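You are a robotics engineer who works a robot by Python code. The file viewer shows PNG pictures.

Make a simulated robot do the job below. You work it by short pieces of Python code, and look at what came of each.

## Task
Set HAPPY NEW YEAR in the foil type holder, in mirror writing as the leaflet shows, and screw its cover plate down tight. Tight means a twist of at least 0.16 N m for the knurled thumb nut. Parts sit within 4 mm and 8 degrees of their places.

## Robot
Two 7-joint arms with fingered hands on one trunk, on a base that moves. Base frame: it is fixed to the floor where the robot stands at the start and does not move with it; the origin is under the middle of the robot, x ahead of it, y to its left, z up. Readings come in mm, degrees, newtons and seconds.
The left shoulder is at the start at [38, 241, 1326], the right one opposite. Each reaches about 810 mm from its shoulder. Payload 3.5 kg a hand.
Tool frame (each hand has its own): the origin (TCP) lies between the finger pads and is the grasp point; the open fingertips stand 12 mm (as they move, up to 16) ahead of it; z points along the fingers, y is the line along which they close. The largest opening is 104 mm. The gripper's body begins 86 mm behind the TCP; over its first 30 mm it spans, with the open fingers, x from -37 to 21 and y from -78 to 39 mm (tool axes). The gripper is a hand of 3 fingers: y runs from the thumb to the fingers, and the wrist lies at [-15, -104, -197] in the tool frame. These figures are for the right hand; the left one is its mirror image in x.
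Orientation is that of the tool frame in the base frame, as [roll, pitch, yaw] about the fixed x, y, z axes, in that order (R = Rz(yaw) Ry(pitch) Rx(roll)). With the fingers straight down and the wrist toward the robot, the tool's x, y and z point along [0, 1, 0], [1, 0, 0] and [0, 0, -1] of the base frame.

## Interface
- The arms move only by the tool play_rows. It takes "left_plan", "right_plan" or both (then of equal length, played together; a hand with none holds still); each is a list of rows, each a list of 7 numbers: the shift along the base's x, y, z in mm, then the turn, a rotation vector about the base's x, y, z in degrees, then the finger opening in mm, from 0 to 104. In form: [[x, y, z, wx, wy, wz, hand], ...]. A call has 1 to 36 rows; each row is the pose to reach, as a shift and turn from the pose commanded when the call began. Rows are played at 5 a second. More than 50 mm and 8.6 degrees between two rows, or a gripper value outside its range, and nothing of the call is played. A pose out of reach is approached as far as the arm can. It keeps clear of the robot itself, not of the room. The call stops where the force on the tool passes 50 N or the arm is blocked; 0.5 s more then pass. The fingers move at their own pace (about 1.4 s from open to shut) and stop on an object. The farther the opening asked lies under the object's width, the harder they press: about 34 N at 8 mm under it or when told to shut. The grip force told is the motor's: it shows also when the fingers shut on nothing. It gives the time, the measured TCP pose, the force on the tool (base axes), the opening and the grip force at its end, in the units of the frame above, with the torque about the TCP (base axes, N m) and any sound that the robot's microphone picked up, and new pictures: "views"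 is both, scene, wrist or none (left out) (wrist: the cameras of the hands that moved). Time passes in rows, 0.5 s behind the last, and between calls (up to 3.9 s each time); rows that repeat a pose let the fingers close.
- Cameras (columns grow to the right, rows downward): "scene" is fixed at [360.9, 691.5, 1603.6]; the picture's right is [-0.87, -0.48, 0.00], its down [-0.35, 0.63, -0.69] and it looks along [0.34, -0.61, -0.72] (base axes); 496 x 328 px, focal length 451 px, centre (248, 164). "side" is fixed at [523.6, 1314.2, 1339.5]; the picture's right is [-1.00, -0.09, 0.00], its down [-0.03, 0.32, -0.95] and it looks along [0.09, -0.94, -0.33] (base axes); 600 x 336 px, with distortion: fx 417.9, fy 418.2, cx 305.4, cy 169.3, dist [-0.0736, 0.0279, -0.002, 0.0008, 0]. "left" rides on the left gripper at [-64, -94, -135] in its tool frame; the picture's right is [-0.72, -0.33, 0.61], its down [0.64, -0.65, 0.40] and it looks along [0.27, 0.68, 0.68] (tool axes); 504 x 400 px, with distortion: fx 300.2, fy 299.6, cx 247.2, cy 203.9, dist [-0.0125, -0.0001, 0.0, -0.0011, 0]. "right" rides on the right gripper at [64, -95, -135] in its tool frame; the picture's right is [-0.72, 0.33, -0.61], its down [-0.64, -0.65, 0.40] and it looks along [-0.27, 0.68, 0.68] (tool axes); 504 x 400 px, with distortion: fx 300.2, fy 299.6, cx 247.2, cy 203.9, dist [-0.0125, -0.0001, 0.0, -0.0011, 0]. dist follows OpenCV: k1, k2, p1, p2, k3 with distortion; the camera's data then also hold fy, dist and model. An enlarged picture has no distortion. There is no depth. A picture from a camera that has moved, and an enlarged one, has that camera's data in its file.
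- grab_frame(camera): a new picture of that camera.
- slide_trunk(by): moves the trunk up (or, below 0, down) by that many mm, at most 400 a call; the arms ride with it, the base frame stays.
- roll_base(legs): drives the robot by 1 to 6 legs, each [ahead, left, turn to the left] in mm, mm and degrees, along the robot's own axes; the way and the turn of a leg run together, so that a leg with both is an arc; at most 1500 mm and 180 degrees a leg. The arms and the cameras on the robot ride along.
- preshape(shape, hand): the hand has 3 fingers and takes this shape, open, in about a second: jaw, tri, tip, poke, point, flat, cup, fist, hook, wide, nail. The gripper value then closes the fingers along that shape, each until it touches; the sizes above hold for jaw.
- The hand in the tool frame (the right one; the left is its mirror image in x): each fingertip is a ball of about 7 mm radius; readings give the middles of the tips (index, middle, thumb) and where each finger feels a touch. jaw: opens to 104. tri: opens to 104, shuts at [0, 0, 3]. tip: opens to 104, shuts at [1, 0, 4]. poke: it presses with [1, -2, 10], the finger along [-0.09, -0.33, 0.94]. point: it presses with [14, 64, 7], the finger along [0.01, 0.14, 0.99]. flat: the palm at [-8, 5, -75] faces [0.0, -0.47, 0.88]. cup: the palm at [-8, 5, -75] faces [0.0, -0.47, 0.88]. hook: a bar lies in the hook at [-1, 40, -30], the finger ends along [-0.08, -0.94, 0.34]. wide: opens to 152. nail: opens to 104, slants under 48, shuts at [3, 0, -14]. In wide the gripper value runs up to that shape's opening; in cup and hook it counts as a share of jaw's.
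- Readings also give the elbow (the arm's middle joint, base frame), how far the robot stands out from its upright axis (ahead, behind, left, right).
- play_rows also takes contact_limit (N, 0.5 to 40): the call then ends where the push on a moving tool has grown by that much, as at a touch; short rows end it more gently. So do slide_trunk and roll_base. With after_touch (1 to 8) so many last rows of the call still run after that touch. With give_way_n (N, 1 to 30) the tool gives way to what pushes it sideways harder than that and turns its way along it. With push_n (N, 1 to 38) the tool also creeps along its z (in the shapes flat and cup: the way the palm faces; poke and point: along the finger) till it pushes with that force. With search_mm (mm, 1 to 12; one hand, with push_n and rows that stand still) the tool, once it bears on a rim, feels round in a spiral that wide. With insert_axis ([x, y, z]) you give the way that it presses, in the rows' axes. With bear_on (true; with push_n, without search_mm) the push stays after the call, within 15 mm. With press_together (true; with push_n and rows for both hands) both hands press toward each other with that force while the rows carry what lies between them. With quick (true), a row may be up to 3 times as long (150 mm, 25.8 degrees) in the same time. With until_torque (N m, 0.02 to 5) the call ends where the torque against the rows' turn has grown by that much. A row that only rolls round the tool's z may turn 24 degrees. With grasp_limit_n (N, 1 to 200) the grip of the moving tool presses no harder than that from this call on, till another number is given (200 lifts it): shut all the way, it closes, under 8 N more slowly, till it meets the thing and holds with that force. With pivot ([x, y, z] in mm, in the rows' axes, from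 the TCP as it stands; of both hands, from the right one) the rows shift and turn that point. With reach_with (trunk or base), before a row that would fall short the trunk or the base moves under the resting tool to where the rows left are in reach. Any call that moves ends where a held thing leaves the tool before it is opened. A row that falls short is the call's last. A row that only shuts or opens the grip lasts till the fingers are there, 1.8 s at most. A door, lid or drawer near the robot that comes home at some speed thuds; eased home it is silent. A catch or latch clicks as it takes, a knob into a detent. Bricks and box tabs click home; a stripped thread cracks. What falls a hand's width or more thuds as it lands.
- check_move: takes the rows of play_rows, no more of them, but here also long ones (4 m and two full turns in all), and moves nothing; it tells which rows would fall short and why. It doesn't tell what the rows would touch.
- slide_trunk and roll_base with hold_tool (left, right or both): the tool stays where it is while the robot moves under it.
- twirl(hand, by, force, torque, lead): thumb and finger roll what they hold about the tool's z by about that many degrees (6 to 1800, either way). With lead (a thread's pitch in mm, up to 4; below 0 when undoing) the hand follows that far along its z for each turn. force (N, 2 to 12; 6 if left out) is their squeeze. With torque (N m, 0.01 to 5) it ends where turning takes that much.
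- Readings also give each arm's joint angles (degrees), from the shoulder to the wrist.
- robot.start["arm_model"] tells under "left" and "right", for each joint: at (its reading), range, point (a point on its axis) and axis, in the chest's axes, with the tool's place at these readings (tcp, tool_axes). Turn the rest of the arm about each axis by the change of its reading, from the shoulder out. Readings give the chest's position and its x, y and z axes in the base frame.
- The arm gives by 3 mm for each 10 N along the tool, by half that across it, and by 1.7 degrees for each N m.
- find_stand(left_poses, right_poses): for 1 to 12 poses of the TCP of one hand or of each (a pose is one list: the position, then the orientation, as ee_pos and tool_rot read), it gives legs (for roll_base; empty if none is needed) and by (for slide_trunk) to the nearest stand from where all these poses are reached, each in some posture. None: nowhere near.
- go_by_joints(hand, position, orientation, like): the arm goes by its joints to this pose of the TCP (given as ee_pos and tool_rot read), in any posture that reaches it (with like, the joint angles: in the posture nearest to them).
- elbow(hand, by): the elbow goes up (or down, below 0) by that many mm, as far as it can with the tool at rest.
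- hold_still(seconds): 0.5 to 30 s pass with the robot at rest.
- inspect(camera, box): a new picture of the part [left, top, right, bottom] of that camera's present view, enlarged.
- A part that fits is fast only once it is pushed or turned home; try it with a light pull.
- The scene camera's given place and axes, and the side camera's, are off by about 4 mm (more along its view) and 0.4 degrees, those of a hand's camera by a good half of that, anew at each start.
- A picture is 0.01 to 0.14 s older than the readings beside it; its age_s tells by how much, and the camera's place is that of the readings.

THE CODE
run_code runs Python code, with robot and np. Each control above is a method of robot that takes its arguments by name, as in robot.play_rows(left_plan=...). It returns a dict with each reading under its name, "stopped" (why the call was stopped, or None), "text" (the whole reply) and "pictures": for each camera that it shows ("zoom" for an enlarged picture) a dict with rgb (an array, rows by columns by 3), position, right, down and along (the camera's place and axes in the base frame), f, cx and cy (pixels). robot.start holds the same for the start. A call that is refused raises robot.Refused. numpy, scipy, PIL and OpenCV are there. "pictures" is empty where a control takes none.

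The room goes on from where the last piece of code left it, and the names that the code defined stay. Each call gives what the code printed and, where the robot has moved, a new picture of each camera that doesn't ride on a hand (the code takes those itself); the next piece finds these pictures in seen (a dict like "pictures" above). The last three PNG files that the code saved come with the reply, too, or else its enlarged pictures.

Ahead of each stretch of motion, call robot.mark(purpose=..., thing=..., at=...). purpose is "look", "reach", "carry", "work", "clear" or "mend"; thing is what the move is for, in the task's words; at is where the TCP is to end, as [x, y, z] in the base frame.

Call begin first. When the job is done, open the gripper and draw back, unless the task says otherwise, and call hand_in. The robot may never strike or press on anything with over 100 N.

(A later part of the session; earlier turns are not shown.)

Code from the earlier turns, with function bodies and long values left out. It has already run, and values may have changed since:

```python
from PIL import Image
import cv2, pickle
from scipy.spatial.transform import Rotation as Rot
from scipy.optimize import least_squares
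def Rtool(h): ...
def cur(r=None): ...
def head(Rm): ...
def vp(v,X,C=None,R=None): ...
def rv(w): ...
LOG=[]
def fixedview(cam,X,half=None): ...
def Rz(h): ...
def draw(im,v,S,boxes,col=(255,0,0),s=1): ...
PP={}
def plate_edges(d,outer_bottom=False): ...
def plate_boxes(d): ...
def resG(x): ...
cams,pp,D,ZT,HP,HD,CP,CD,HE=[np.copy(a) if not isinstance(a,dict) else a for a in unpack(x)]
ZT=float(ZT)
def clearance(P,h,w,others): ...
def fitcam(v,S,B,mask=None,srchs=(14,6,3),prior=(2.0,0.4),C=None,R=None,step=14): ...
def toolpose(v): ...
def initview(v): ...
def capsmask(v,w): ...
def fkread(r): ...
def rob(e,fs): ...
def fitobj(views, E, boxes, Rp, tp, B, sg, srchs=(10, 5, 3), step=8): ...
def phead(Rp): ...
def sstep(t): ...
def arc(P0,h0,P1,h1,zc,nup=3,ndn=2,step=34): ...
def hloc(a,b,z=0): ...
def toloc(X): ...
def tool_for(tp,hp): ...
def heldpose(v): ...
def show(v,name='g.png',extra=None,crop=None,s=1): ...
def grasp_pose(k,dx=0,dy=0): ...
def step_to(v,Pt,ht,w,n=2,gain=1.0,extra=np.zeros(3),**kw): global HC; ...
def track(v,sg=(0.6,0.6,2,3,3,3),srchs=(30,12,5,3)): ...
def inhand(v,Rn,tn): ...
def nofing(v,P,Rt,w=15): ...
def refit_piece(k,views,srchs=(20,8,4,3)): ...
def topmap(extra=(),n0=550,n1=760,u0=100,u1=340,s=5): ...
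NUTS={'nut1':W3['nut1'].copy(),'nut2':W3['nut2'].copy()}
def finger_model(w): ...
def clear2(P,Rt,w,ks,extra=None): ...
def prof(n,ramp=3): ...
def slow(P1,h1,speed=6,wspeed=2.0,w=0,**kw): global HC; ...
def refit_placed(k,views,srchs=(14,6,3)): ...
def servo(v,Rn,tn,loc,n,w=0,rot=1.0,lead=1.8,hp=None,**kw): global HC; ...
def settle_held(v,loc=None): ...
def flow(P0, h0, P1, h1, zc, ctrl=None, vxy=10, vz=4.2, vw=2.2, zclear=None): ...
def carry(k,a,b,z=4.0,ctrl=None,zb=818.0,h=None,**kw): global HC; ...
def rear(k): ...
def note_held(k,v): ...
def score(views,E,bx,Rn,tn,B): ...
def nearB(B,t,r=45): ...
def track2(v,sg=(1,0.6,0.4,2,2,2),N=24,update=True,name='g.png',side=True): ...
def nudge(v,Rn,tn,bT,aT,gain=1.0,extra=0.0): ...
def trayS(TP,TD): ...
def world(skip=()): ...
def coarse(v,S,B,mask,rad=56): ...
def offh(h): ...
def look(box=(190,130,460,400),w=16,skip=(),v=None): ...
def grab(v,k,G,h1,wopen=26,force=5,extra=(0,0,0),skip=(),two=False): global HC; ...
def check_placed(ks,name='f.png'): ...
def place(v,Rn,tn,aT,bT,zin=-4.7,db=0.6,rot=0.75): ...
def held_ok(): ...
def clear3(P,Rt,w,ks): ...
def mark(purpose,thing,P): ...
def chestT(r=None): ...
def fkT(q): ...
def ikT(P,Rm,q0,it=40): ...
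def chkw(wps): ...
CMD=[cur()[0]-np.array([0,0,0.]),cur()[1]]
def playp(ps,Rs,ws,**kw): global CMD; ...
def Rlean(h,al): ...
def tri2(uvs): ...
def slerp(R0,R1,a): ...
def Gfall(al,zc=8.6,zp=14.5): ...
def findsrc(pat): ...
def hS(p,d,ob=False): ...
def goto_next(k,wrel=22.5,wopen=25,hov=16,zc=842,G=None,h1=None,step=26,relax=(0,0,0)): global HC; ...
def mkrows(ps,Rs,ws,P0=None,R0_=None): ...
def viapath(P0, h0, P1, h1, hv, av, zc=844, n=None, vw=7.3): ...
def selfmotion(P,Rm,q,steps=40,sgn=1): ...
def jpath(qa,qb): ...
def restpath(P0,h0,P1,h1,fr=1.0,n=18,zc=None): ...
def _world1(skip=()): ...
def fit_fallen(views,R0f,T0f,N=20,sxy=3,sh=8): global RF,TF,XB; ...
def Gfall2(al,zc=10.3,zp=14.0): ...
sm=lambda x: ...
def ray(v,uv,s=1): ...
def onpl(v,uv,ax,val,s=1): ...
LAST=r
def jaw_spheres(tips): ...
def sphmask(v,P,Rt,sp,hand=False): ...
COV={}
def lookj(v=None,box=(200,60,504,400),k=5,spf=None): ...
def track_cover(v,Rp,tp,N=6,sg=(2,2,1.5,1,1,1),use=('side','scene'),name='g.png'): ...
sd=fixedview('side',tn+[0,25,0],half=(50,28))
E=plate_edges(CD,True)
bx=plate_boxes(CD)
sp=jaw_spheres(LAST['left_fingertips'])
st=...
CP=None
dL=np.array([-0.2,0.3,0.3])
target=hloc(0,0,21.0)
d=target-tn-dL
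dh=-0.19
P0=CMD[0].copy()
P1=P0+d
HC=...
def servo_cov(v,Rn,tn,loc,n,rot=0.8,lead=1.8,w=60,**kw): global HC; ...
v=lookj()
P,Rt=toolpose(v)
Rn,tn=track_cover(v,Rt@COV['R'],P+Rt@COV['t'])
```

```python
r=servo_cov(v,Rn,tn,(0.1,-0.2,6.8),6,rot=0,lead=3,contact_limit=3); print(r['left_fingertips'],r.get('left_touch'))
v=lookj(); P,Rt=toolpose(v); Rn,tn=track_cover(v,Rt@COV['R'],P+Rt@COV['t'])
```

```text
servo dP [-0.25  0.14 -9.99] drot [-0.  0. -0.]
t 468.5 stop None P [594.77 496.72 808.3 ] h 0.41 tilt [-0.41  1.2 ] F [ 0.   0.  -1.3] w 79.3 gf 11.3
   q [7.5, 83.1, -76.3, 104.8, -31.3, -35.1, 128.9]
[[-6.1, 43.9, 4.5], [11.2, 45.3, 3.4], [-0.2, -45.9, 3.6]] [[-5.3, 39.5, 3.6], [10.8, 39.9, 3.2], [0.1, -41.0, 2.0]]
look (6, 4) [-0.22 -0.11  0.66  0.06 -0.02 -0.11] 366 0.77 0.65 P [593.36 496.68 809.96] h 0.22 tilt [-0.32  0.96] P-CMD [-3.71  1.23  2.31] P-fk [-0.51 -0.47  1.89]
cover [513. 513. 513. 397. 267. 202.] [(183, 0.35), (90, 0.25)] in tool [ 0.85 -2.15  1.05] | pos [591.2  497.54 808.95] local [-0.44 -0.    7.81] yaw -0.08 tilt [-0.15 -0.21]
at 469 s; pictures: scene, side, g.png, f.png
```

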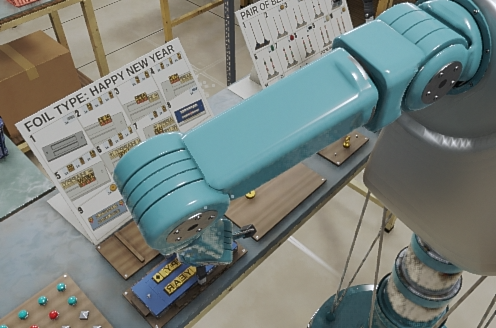

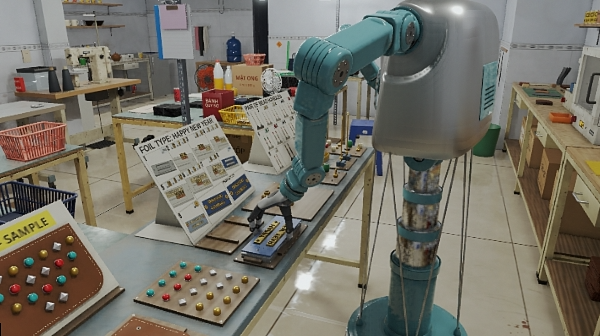

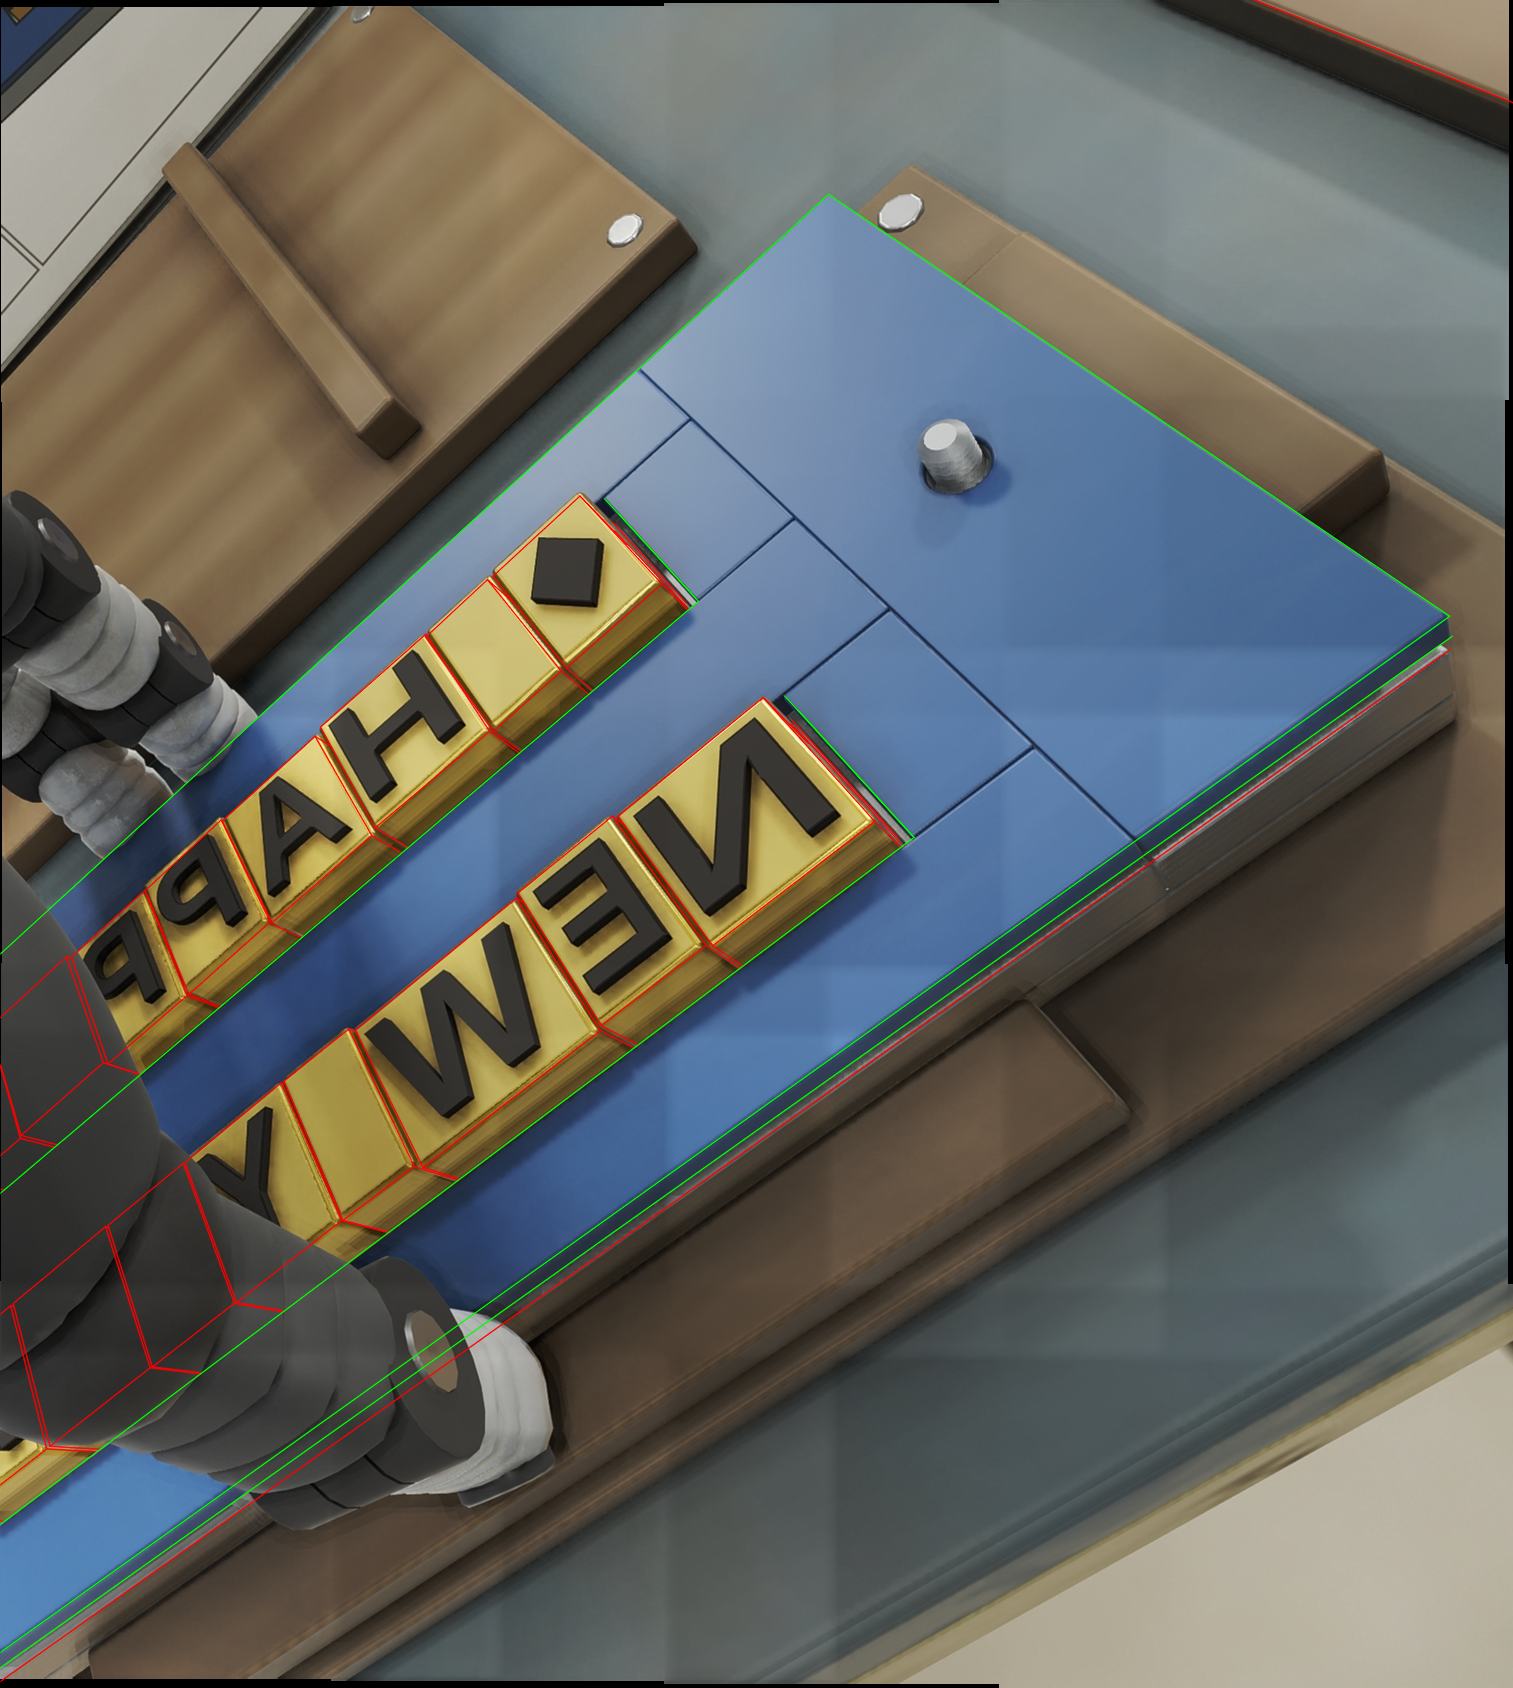

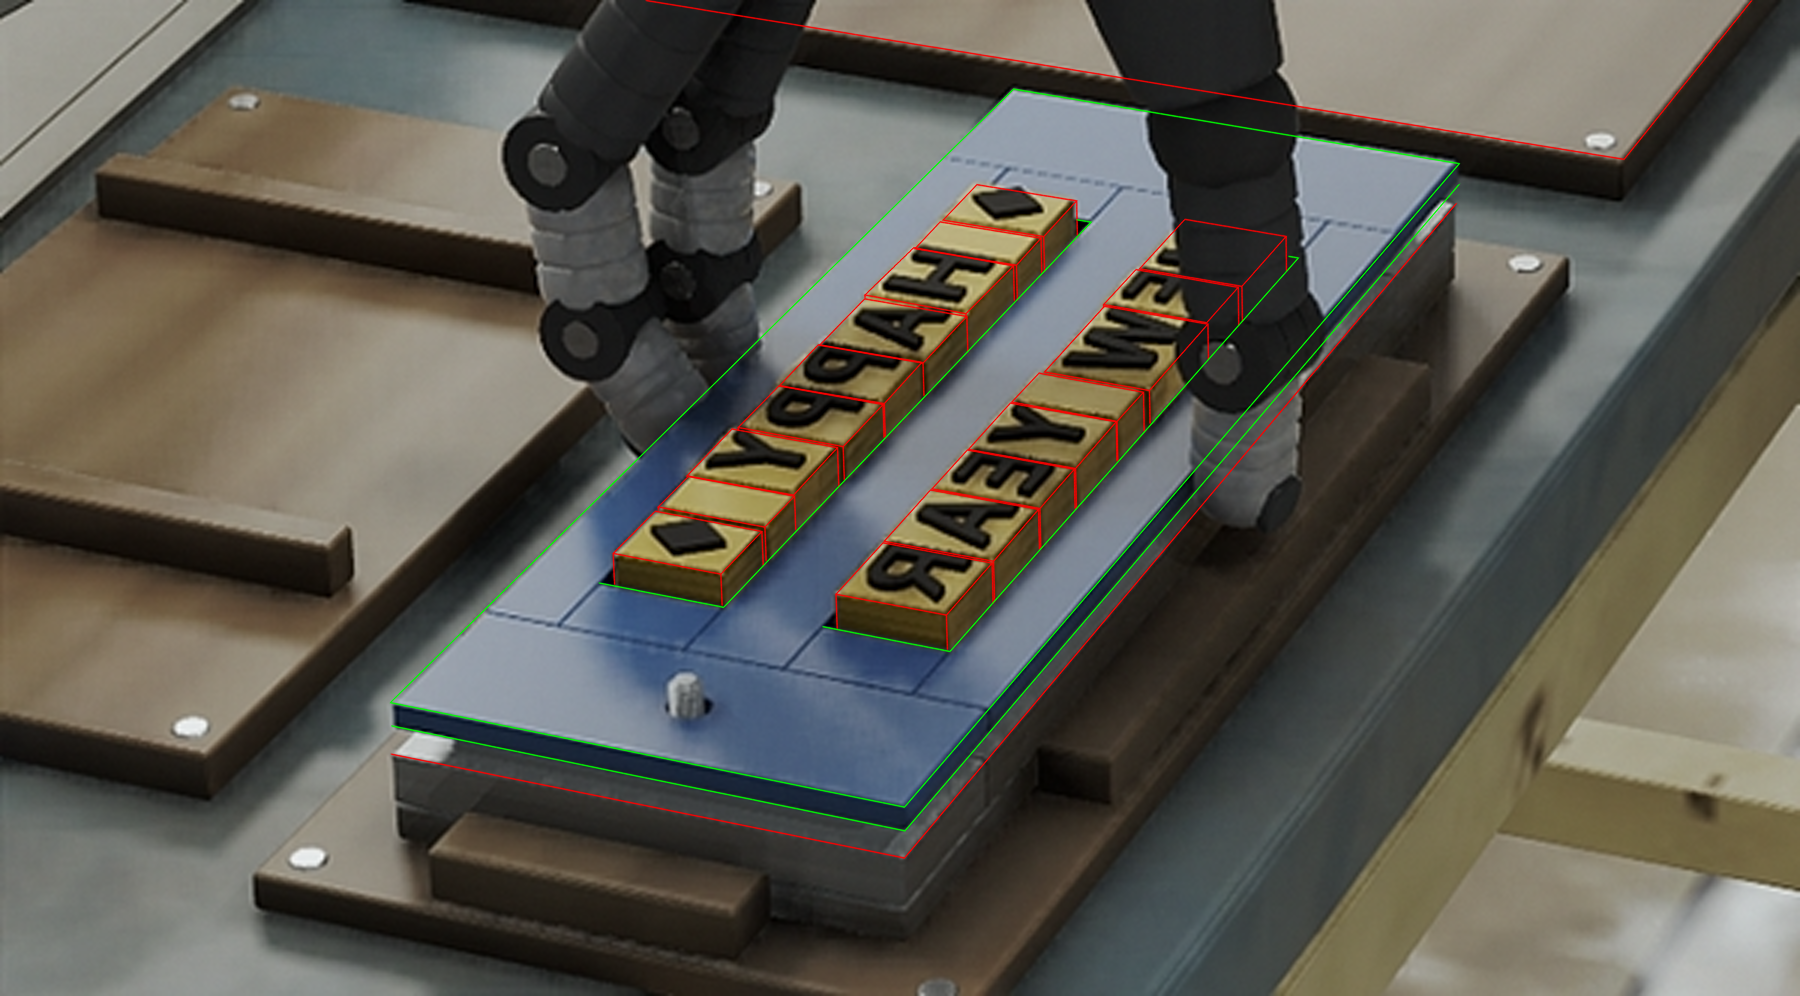

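```python
C0_=CMD[0].copy(); d=np.array([0.3,0,-3.2])
r=playp([C0_+d*0.4,C0_+d*0.8,C0_+d],[CMD[1]]*3,[60]*3,contact_limit=3); print(r.get('left_touch'))
C0_=CMD[0].copy(); mark('clear','cover plate',C0_+[-3,1,34])
zs=[0,0,4,12,22,29,32]; r=playp([C0_+[0,-6*(z/32)**3,z] for z in zs],[slerp(CMD[1],Rtool(0.35),z/32) for z in zs],[90]*len(zs)); HC=0.35
r=robot.preshape(shape='nail',hand='left'); LAST=r; LOG.append(r); print(r['time'],r['left_fingertips'],r['left_grip_width'],cur()[0],r['left_joint angles'])
COV.clear(); sd=fixedview('side',hloc(0,25,4),half=(50,28)); E=plate_edges(CD,True); bx=plate_boxes(CD)
Rn,tn,d,st=fitobj([(sd,None,1)],E,bx,Rz(HP[3]),hloc(0,0,3.9),world()[1],(1,.4,1,1,1,1),srchs=(6,3,2),step=10); print(toloc(tn),d,st)
CP=np.r_[tn,HP[3]+d[5]]; show(sd,'f.png',s=3); Image.fromarray(sd['rgb']).resize((1800,1000),Image.BICUBIC).save('g.png')
```

```text
t 469.6 stop None P [595.46 496.08 807.4 ] h 0.50 tilt [-0.21  1.4 ] F [-0.4  -0.83 -0.1 ] w 80.6 gf 11.1
   q [7.4, 82.7, -76.2, 104.3, -31.6, -35.1, 129.0]
[[-6.6, 39.1, 5.2], [10.4, 40.9, 5.7], [0.0, -41.4, 3.5]]
t 472.1 stop None P [596.31 490.3  838.2 ] h 0.50 tilt [0.1 0.1] F [-0.07 -0.12 -0.2 ] w 91.3 gf 0.1
   q [7.4, 88.0, -75.5, 111.0, -30.1, -35.9, 129.1]
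473.0 [[-1.1, 57.2, 3.3], [9.6, -2.9, -46.3], [-0.5, -59.1, 2.0]] 101.1 [596.21 490.27 838.3 ] [7.4, 88.0, -75.5, 111.0, -30.1, -35.9, 129.1]
[-0.11 -0.12  3.72] [-0.12 -0.13 -0.18 -0.03  0.21  0.22] [(168, 0.26)]
at 473 s; pictures: scene, side, f.png, g.png
```

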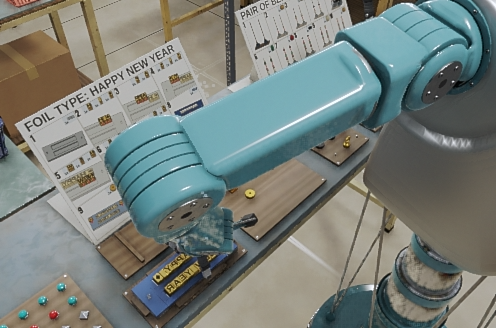

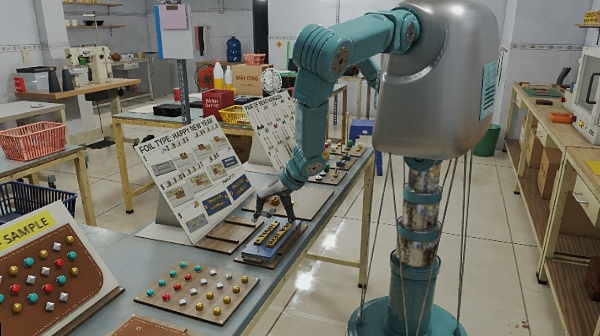

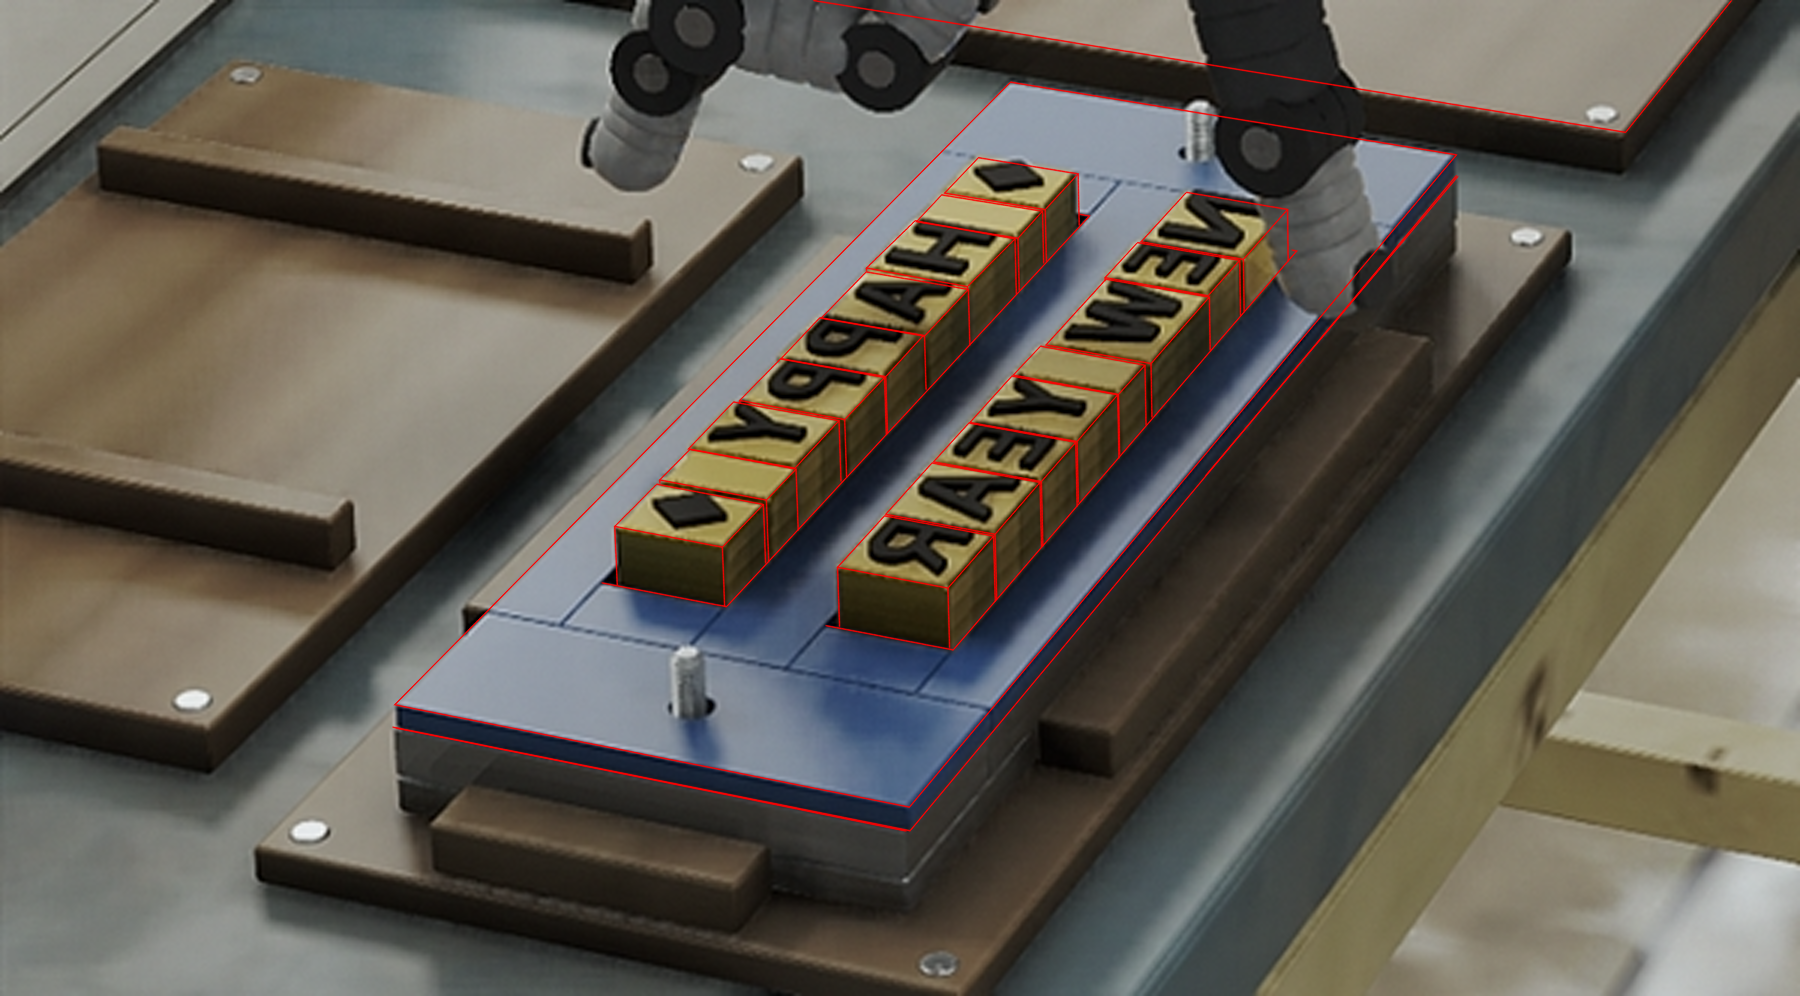

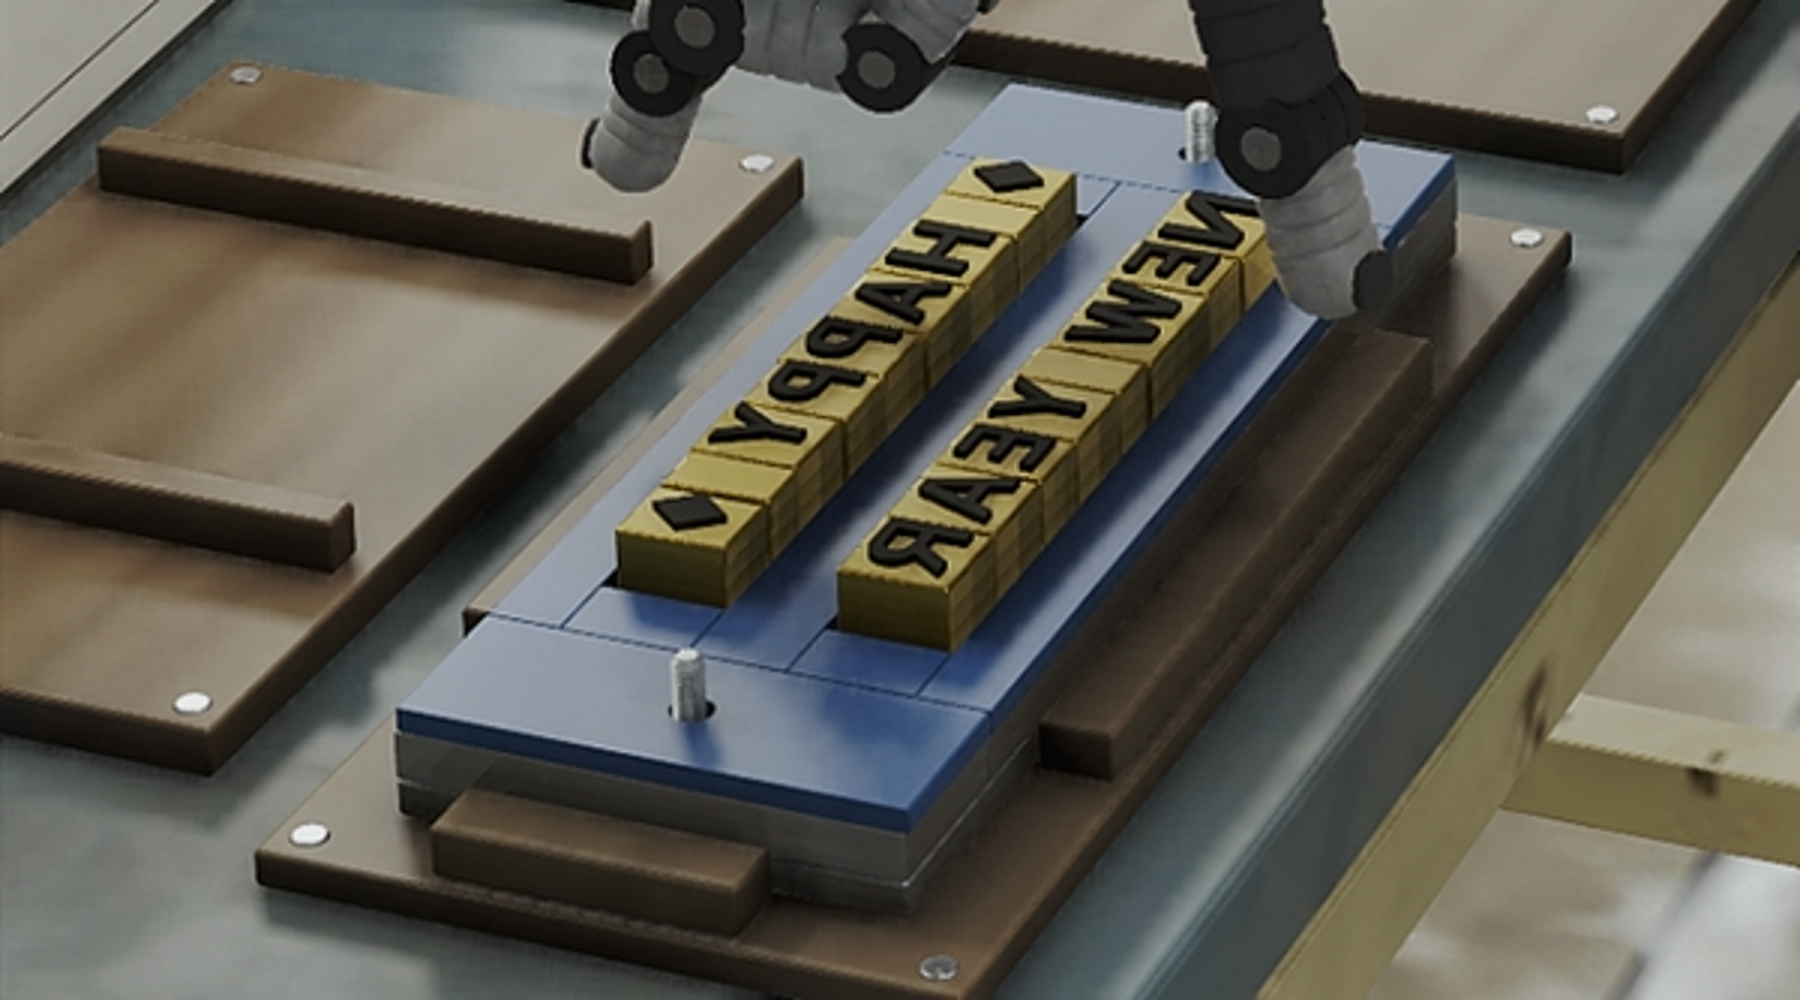

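```python
print(NUTS)
ZC=HP[2]+3.75
OFF=np.array([-3.6,1.6,2.2]); N1=np.array(NUTS['nut1'][:2]); h1=-28.0; GN=np.r_[N1,ZT+36]-Rtool(h1)@np.array([-1.5,-1,0])
t=prof(12,3); P0=CMD[0].copy(); P1=GN-OFF
ps=[P0+(P1-P0)*np.array([a,a,a**3]) for a in t]; hs=[HC+(h1-HC)*np.clip((a-0.35)/0.65,0,1) for a in t]
txt=robot.check_move(left_plan=mkrows(ps+[P1-[0,0,34]],[Rtool(h) for h in hs+hs[-1:]],[34]*13,CMD[0],CMD[1]))['text']; assert 'every row' in txt, txt
mark('reach','knurled thumb nut',np.r_[N1,ZT+3]); r=playp(ps,[Rtool(h) for h in hs],[34]*12); HC=h1; print(r['left_fingertips'])
def nail_spheres(tips):
    tips=np.array(tips); sp=[]
    for o,r_ in [((0,0,0),9.5),((0,-7,-6),10),((0,-13,-13),12),((0,-16,-25),13),((0,-17,-40),16),((0,-14,-55),20)]: sp.append((tips[2]+o,r_))
    for o in [(0,0,0),(0,7,-5),(0,14,-11),(0,19,-20),(0,22,-32)]: sp.append((tips[0]+o,9.5))
    return sp
v=lookj(box=(190,130,460,400),k=6,spf=nail_spheres); show(v,'g.png'); sd=fixedview('side',np.r_[N1,810]); show(sd,'f.png',s=3)
```

```text
{'nut1': array([639.9 , 261.59, 798.46]), 'nut2': array([724.09, 145.87, 798.44])}
t 475.9 stop None P [643.   261.64 823.1 ] h -27.60 tilt [-0.13  0.18] F [ 0.36 -0.94 -0.3 ] w 34.0 gf 0.1
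   q [28.4, 61.7, -79.2, 111.9, -0.5, -41.9, 74.4]
[[-1.4, 24.2, -14.5], [8.8, -4.3, -47.3], [-0.6, -24.7, -15.5]]
look (8, -14) [-0.49 -1.56 -1.   -0.15  0.19 -0.35] 127 0.34 0.76 P [640.54 262.25 823.38] h -27.65 tilt [ 0.19 -0.1 ] P-CMD [-4.55  1.41  0.07] P-fk [-0.99 -0.86  0.1 ]
at 476 s; pictures: scene, side, g.png, f.png
```

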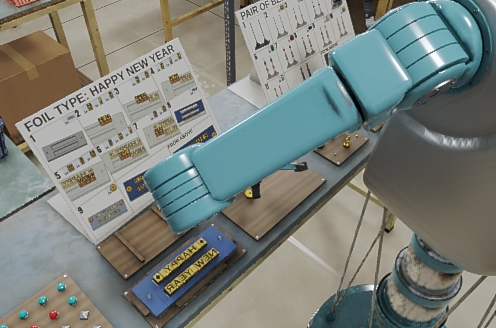

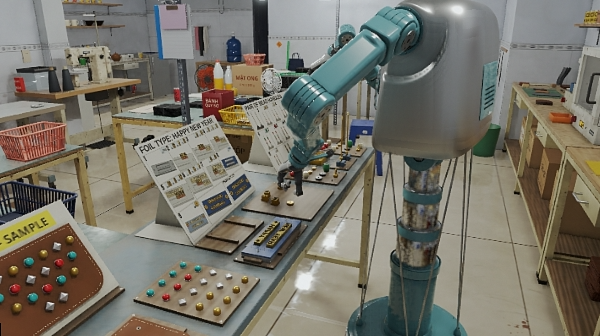

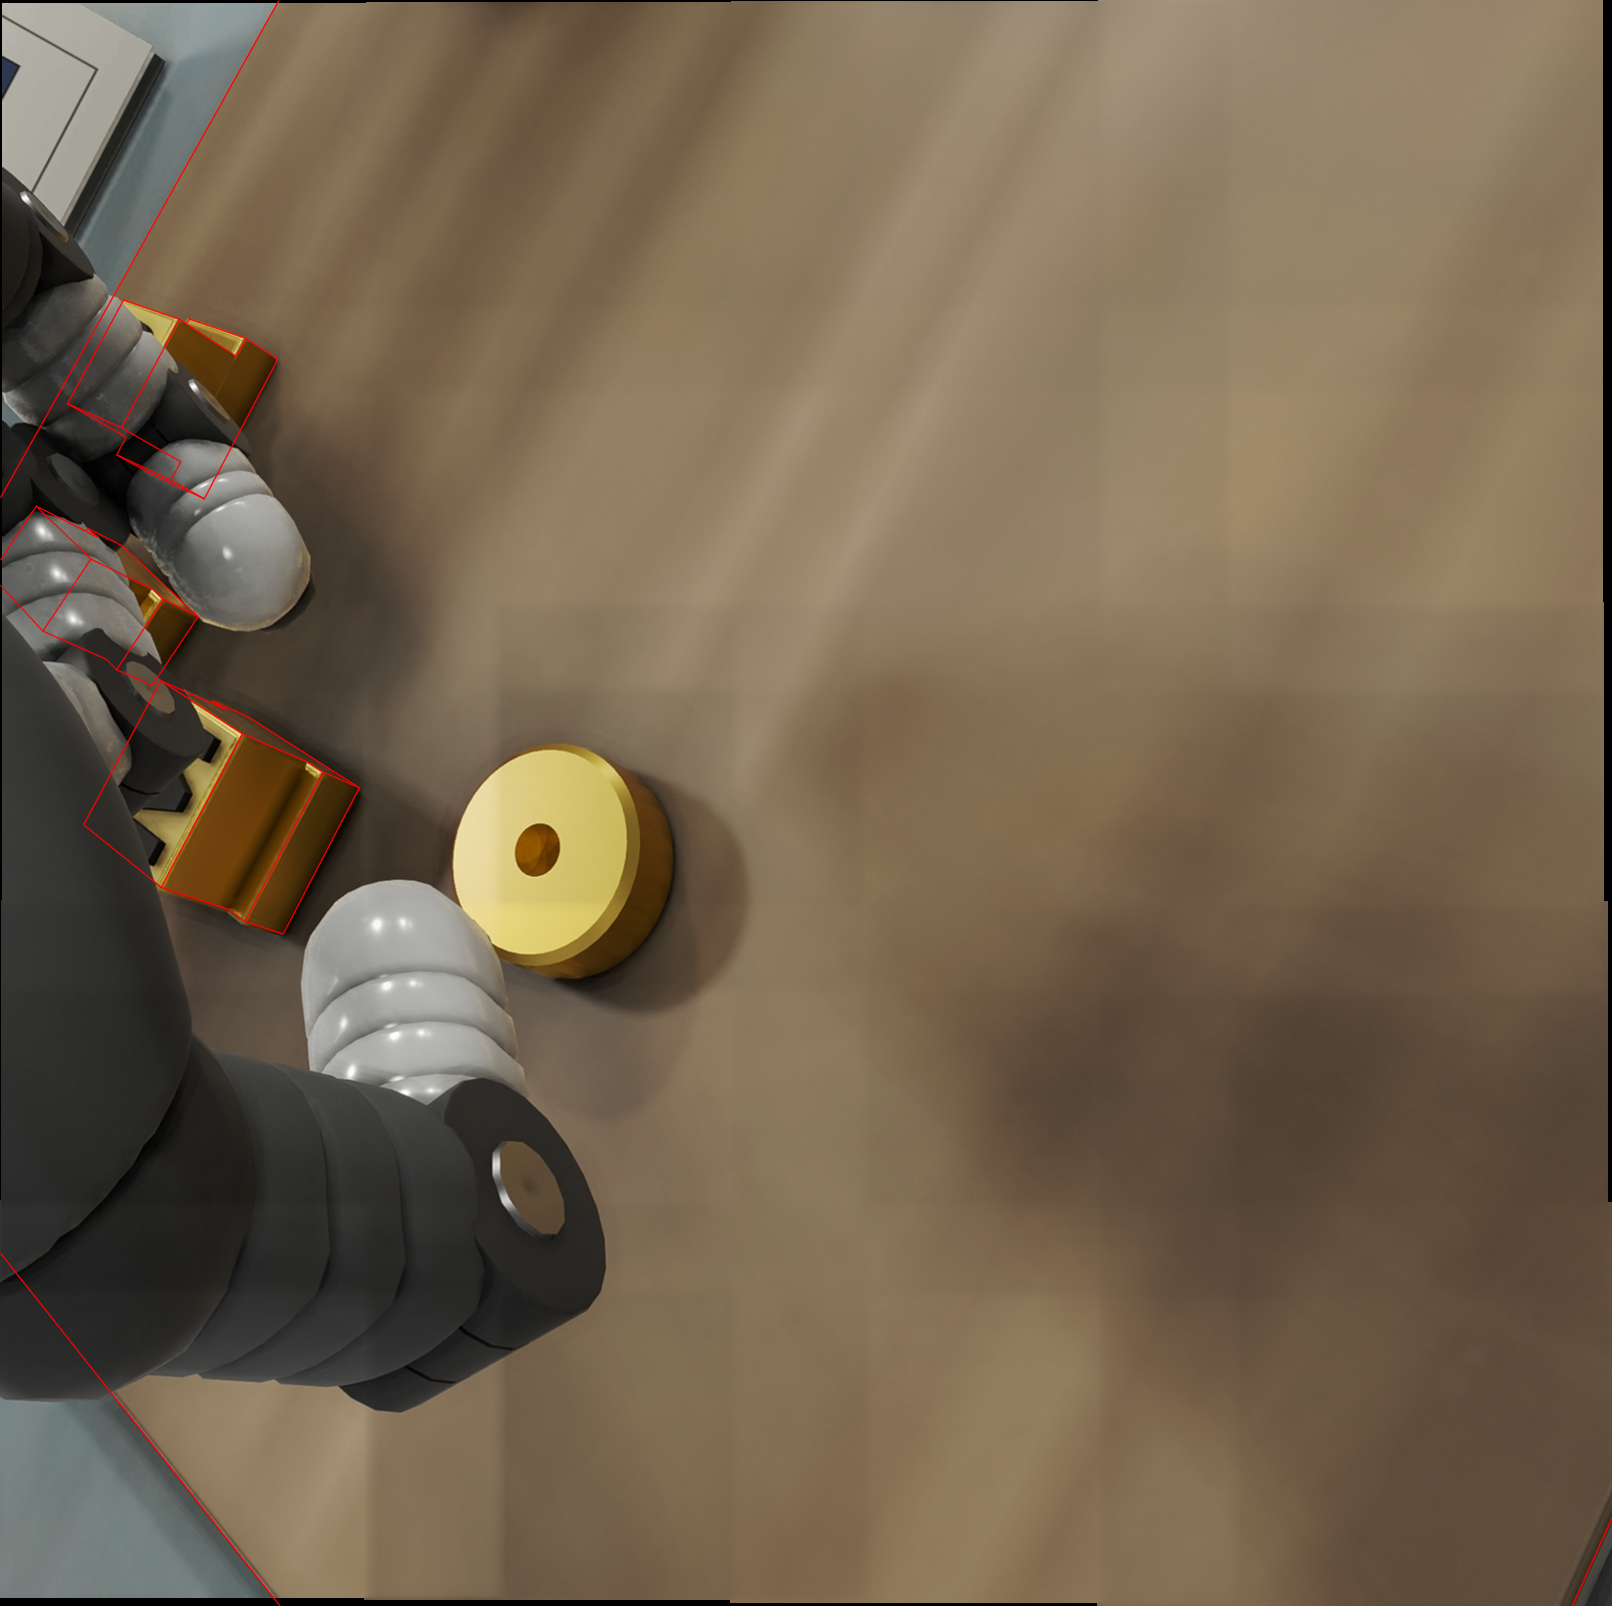

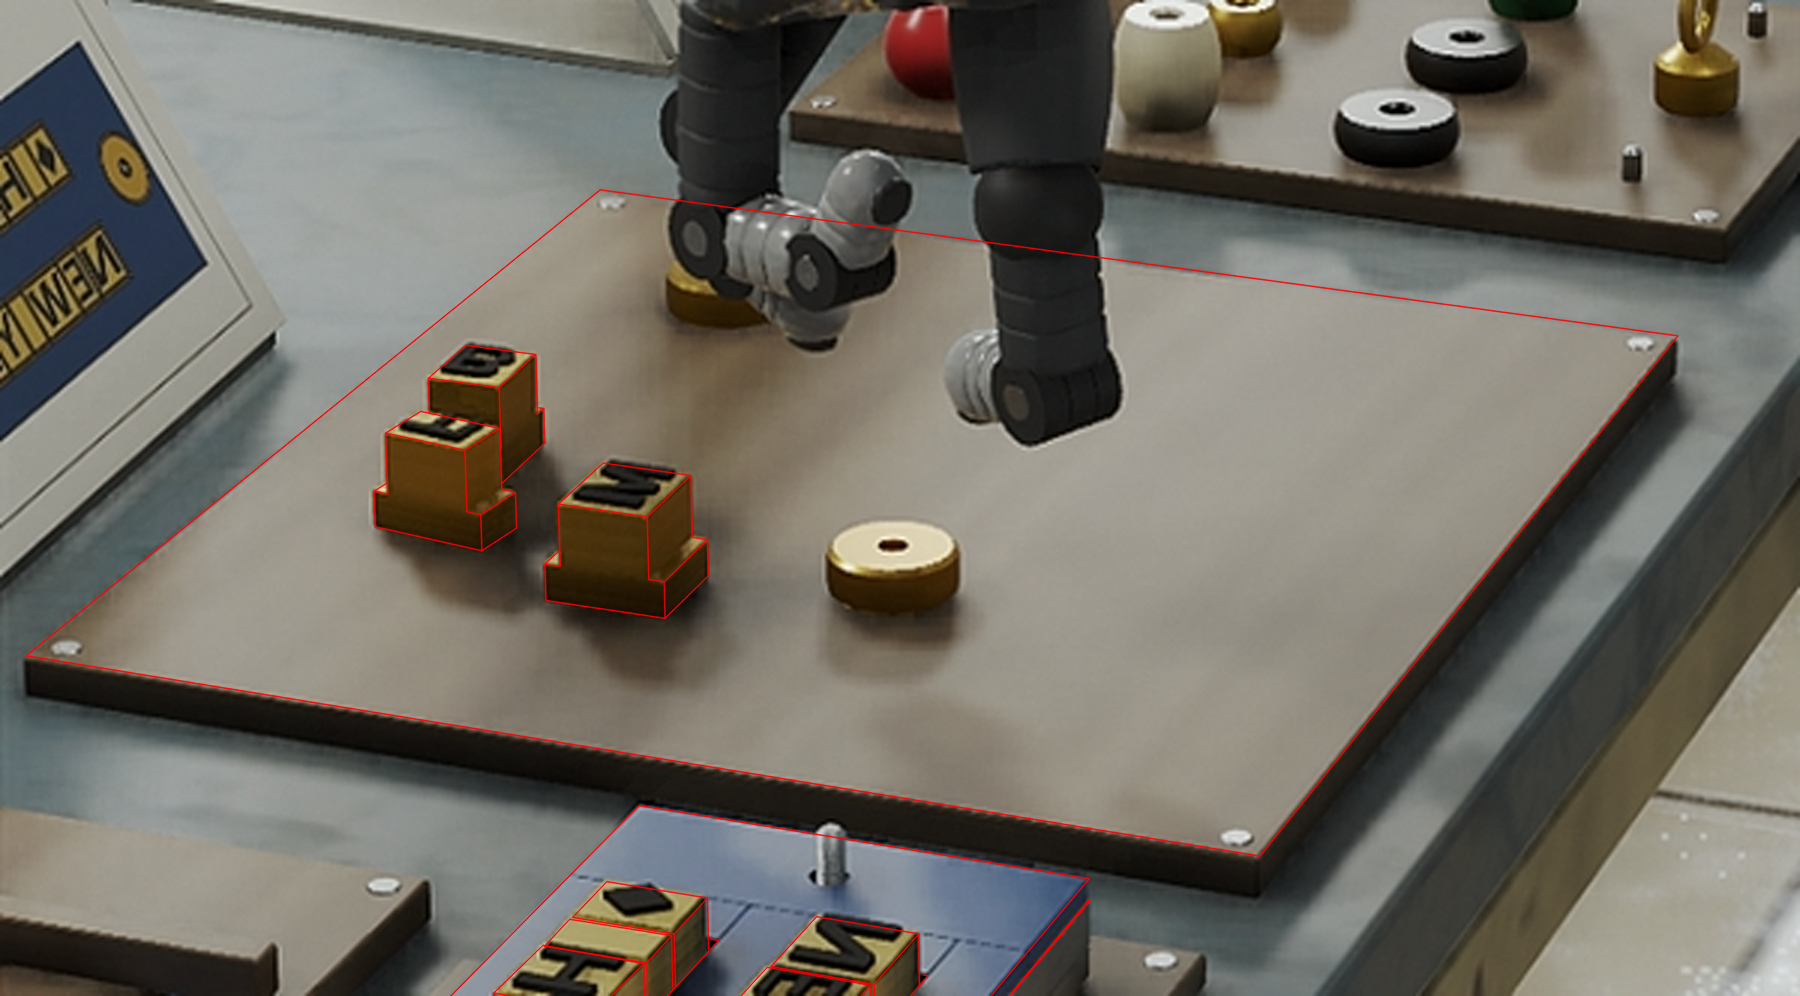

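```python
P,Rt=toolpose(v)
def circ(r_,z,n=40):
    a=np.linspace(0,2*np.pi,n+1); p=np.c_[r_*np.cos(a),r_*np.sin(a),np.full(n+1,z)]; return np.stack([p[:-1],p[1:]],1)
def ringfit(v,X0,R0_=np.eye(3),radii=(2.45,10.7),mask=None,free_z=False,srch=(10,5,3),sgz=1.0,sgt=2.0,show_=False):
    # radial edge search on circles of the top face; returns centre, normal
    g=cv2.GaussianBlur(v['rgb'].astype(np.float32),(0,0),1.0); X=np.array(X0,float); tl=np.zeros(2); rr=np.array(radii,float)
    for sr in srch:
        obs=[]; Rn=rv([tl[0],tl[1],0])@R0_
        for j,r_ in enumerate(rr):
            a=np.linspace(0,2*np.pi,48 if j==0 else 120,endpoint=False); dirs=np.c_[np.cos(a),np.sin(a),0*a]
            W=X+r_*dirs@Rn.T; U=vp(v,W); T=vp(v,X+r_*np.c_[np.cos(a+.01),np.sin(a+.01),0*a]@Rn.T)-U; Nn=np.c_[T[:,1],-T[:,0]]; Nn/=np.linalg.norm(Nn,axis=1)[:,None]
            ok=np.ones(len(a),bool) if mask is None else ~mask(W,U)
            s=np.arange(-sr,sr+.01,0.5); Q=U[:,None]+Nn[:,None]*s[None,:,None]
            I=cv2.remap(g,Q[...,0].astype(np.float32),Q[...,1].astype(np.float32),cv2.INTER_LINEAR); gr=np.linalg.norm(I[:,2:]-I[:,:-2],axis=2); k=gr.argmax(1); mx=gr.max(1)
            ok&=(mx>9)&(k>0)&(k<gr.shape[1]-1)
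            obs.append((dirs[ok],(U+Nn*s[k+1][:,None])[ok],Nn[ok]))
        def f(p):
            Xc=X0+p[:3]; Rn=rv([p[3],p[4],0])@R0_; e=[np.sum((vp(v,Xc+(r_+dr)*d@Rn.T)-q)*n_,1) for (d,q,n_),r_,dr in zip(obs,radii,p[5:])]
            return np.r_[rob(np.concatenate(e),max(1,sr/4)),p[2]/sgz,p[3:5]/sgt,p[5:]/RSG]
        p=least_squares(f,np.r_[X-X0,tl,rr-radii],method='lm').x; X=X0+p[:3]; tl=p[3:5]; rr=np.array(radii)+p[5:]
    Rn=rv([tl[0],tl[1],0])@R0_; e=np.concatenate([np.sum((vp(v,X+r_*d@Rn.T)-q)*n_,1) for (d,q,n_),r_ in zip(obs,rr)])
    return X,Rn,rr,([len(o[0]) for o in obs],round(float(np.median(np.abs(e))),2))
RSG=1.0
X0=onpl(v,(537,850),2,798.45); print(X0)
Xn,Rn_,rr,st=ringfit(v,X0,mask=v['mk'],sgz=0.01,sgt=0.05); print(Xn,rr,st)
print('side',onpl(sd,(893,545),2,798.45,3))
im=v['rgb'].copy(); draw(im,v,np.vstack([circ(rr[0],0),circ(rr[1],0),circ(12,-1.2),circ(12,-7.7)])+Xn,[],(0,255,0)); Image.fromarray(im[650:1100,350:800]).resize((900,900),Image.BICUBIC).save('g.png')
def ontool(v,uv,x,s):
    C,d=ray(v,uv,s); c=Rt.T@(C-P); d=Rt.T@d; return c+d*(x-c[0])/d[0]
print('PIP',ontool(sd,(697,233),17,3),'DIP',ontool(sd,(808,270),16,3),'thumb IP',ontool(sd,(1016,400),9,3))
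for c in [(8.8,38,-38),(8.8,25,-33),(8.8,12,-33),(-1,40,-22)]:
    q=np.r_[Xn[:2],ZT-7]+Rt@(np.array(c)+[1,0,0]); pm=PP['M']; l=Rz(pm[2]).T@(q-np.r_[pm[:2],ZT]); print(c,np.linalg.norm(np.maximum(np.abs(l-[0,0,10.2])-[8.71,pm[3]/2,10.2],0))-9)
```

```text
[639.82 262.14 798.45]
[639.9  262.1  798.45] [ 2.86 10.98] ([48, 93], 0.03)
side [640.28 261.86 798.45]
PIP [ 17.    33.62 -30.59] DIP [ 16.     3.03 -32.24] thumb IP [  9.   -45.62 -20.49]
(8.8, 38, -38) 9.542613947446746
(8.8, 25, -33) 6.120166279437875
(8.8, 12, -33) 14.092118935969562
(-1, 40, -22) 15.809709376234277
at 476 s; pictures: g.png
```

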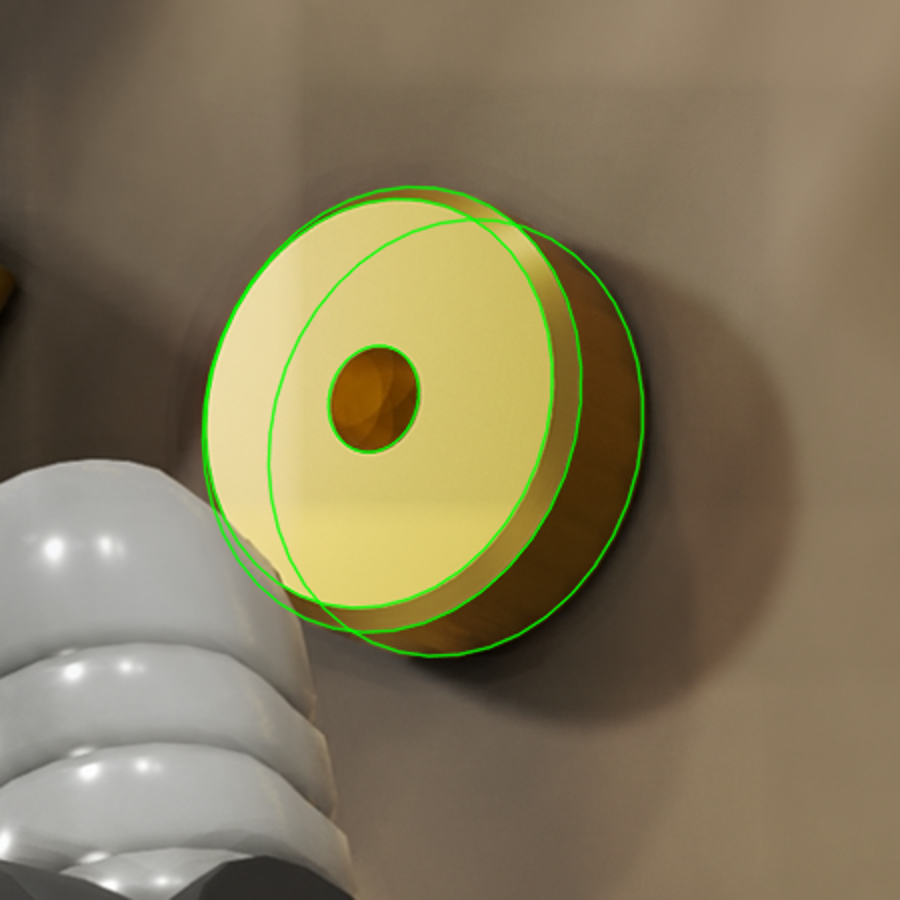

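```python
NUTR=(2.86,10.98)
tipmid=np.array([-1.0,-0.6,-15.0]); Gn=np.r_[Xn[:2],ZT+11.5]-Rt@tipmid; dP=Gn-P; print(dP)
t=prof(6,2); ps=[CMD[0]+dP*np.array([min(1,a*1.7),min(1,a*1.7),a]) for a in t]
r=playp(ps,[CMD[1]]*6,[34]*6); f0=fkread(r)
r=playp([CMD[0]]*4,[CMD[1]]*4,[34]*4,push_n=3); CMD[0]=CMD[0]+[0,0,(fkread(r)-f0)[2]]; print(r['left_fingertips'],r.get('left_touch'),fkread(r)-f0); print(r['text'].split('\n')[-1])
v=lookj(box=(190,130,460,400),k=6,spf=nail_spheres); P,Rt=toolpose(v)
X2,_,rr,st=ringfit(v,Xn,radii=NUTR,mask=v['mk'],sgz=0.01,sgt=0.05,srch=(16,8,4,3)); print(X2,rr,st,'in tool',Rt.T@(X2-P))
sd=fixedview('side',np.r_[N1,800]); a=show(v,None,crop=(Xn,400,400)); b=show(sd,None,crop=(Xn,500,400),s=6)
hh=min(a.shape[0],b.shape[0]); Image.fromarray(np.hstack([a[:hh],b[:hh]])).save('f.png')
```

```text
[  0.41   0.43 -37.37]
t 477.4 stop None P [643.75 261.53 785.9 ] h -27.60 tilt [-0.13  0.18] F [ 0.12  1.07 -0.7 ] w 34.0 gf 0.2
   q [27.3, 57.2, -80.8, 103.6, -5.3, -38.0, 77.9]
t 478.5 stop None P [643.5  260.53 781.8 ] h -27.60 tilt [-0.13  0.18] F [-0.87 -0.24  0.1 ] w 34.0 gf 0.1
   q [26.9, 56.7, -80.7, 102.7, -5.8, -37.5, 78.2]
[[-1.4, 24.2, -14.5], [8.8, -4.3, -47.3], [-0.6, -24.7, -15.5]] None [-0.82 -0.2  -4.21]
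chest axes: [[0.8697, -0.4909, -0.0514], [0.4915, 0.8709, 0.0], [0.0448, -0.0253, 0.9987]]
look (16, 0) [-0.09 -0.22 -1.02  0.26  0.07 -0.15] 18 0.41 0.61 P [642.14 260.16 782.68] h -27.85 tilt [ 0.07 -0.51] P-CMD [-3.36 -1.11  0.95] P-fk [-0.04 -1.51  0.84]
[639.86 261.18 798.45] [ 2.87 10.91] ([40, 90], 0.13) in tool [ -0.28  -2.41 -15.78]
at 479 s; pictures: scene, side, f.png
```

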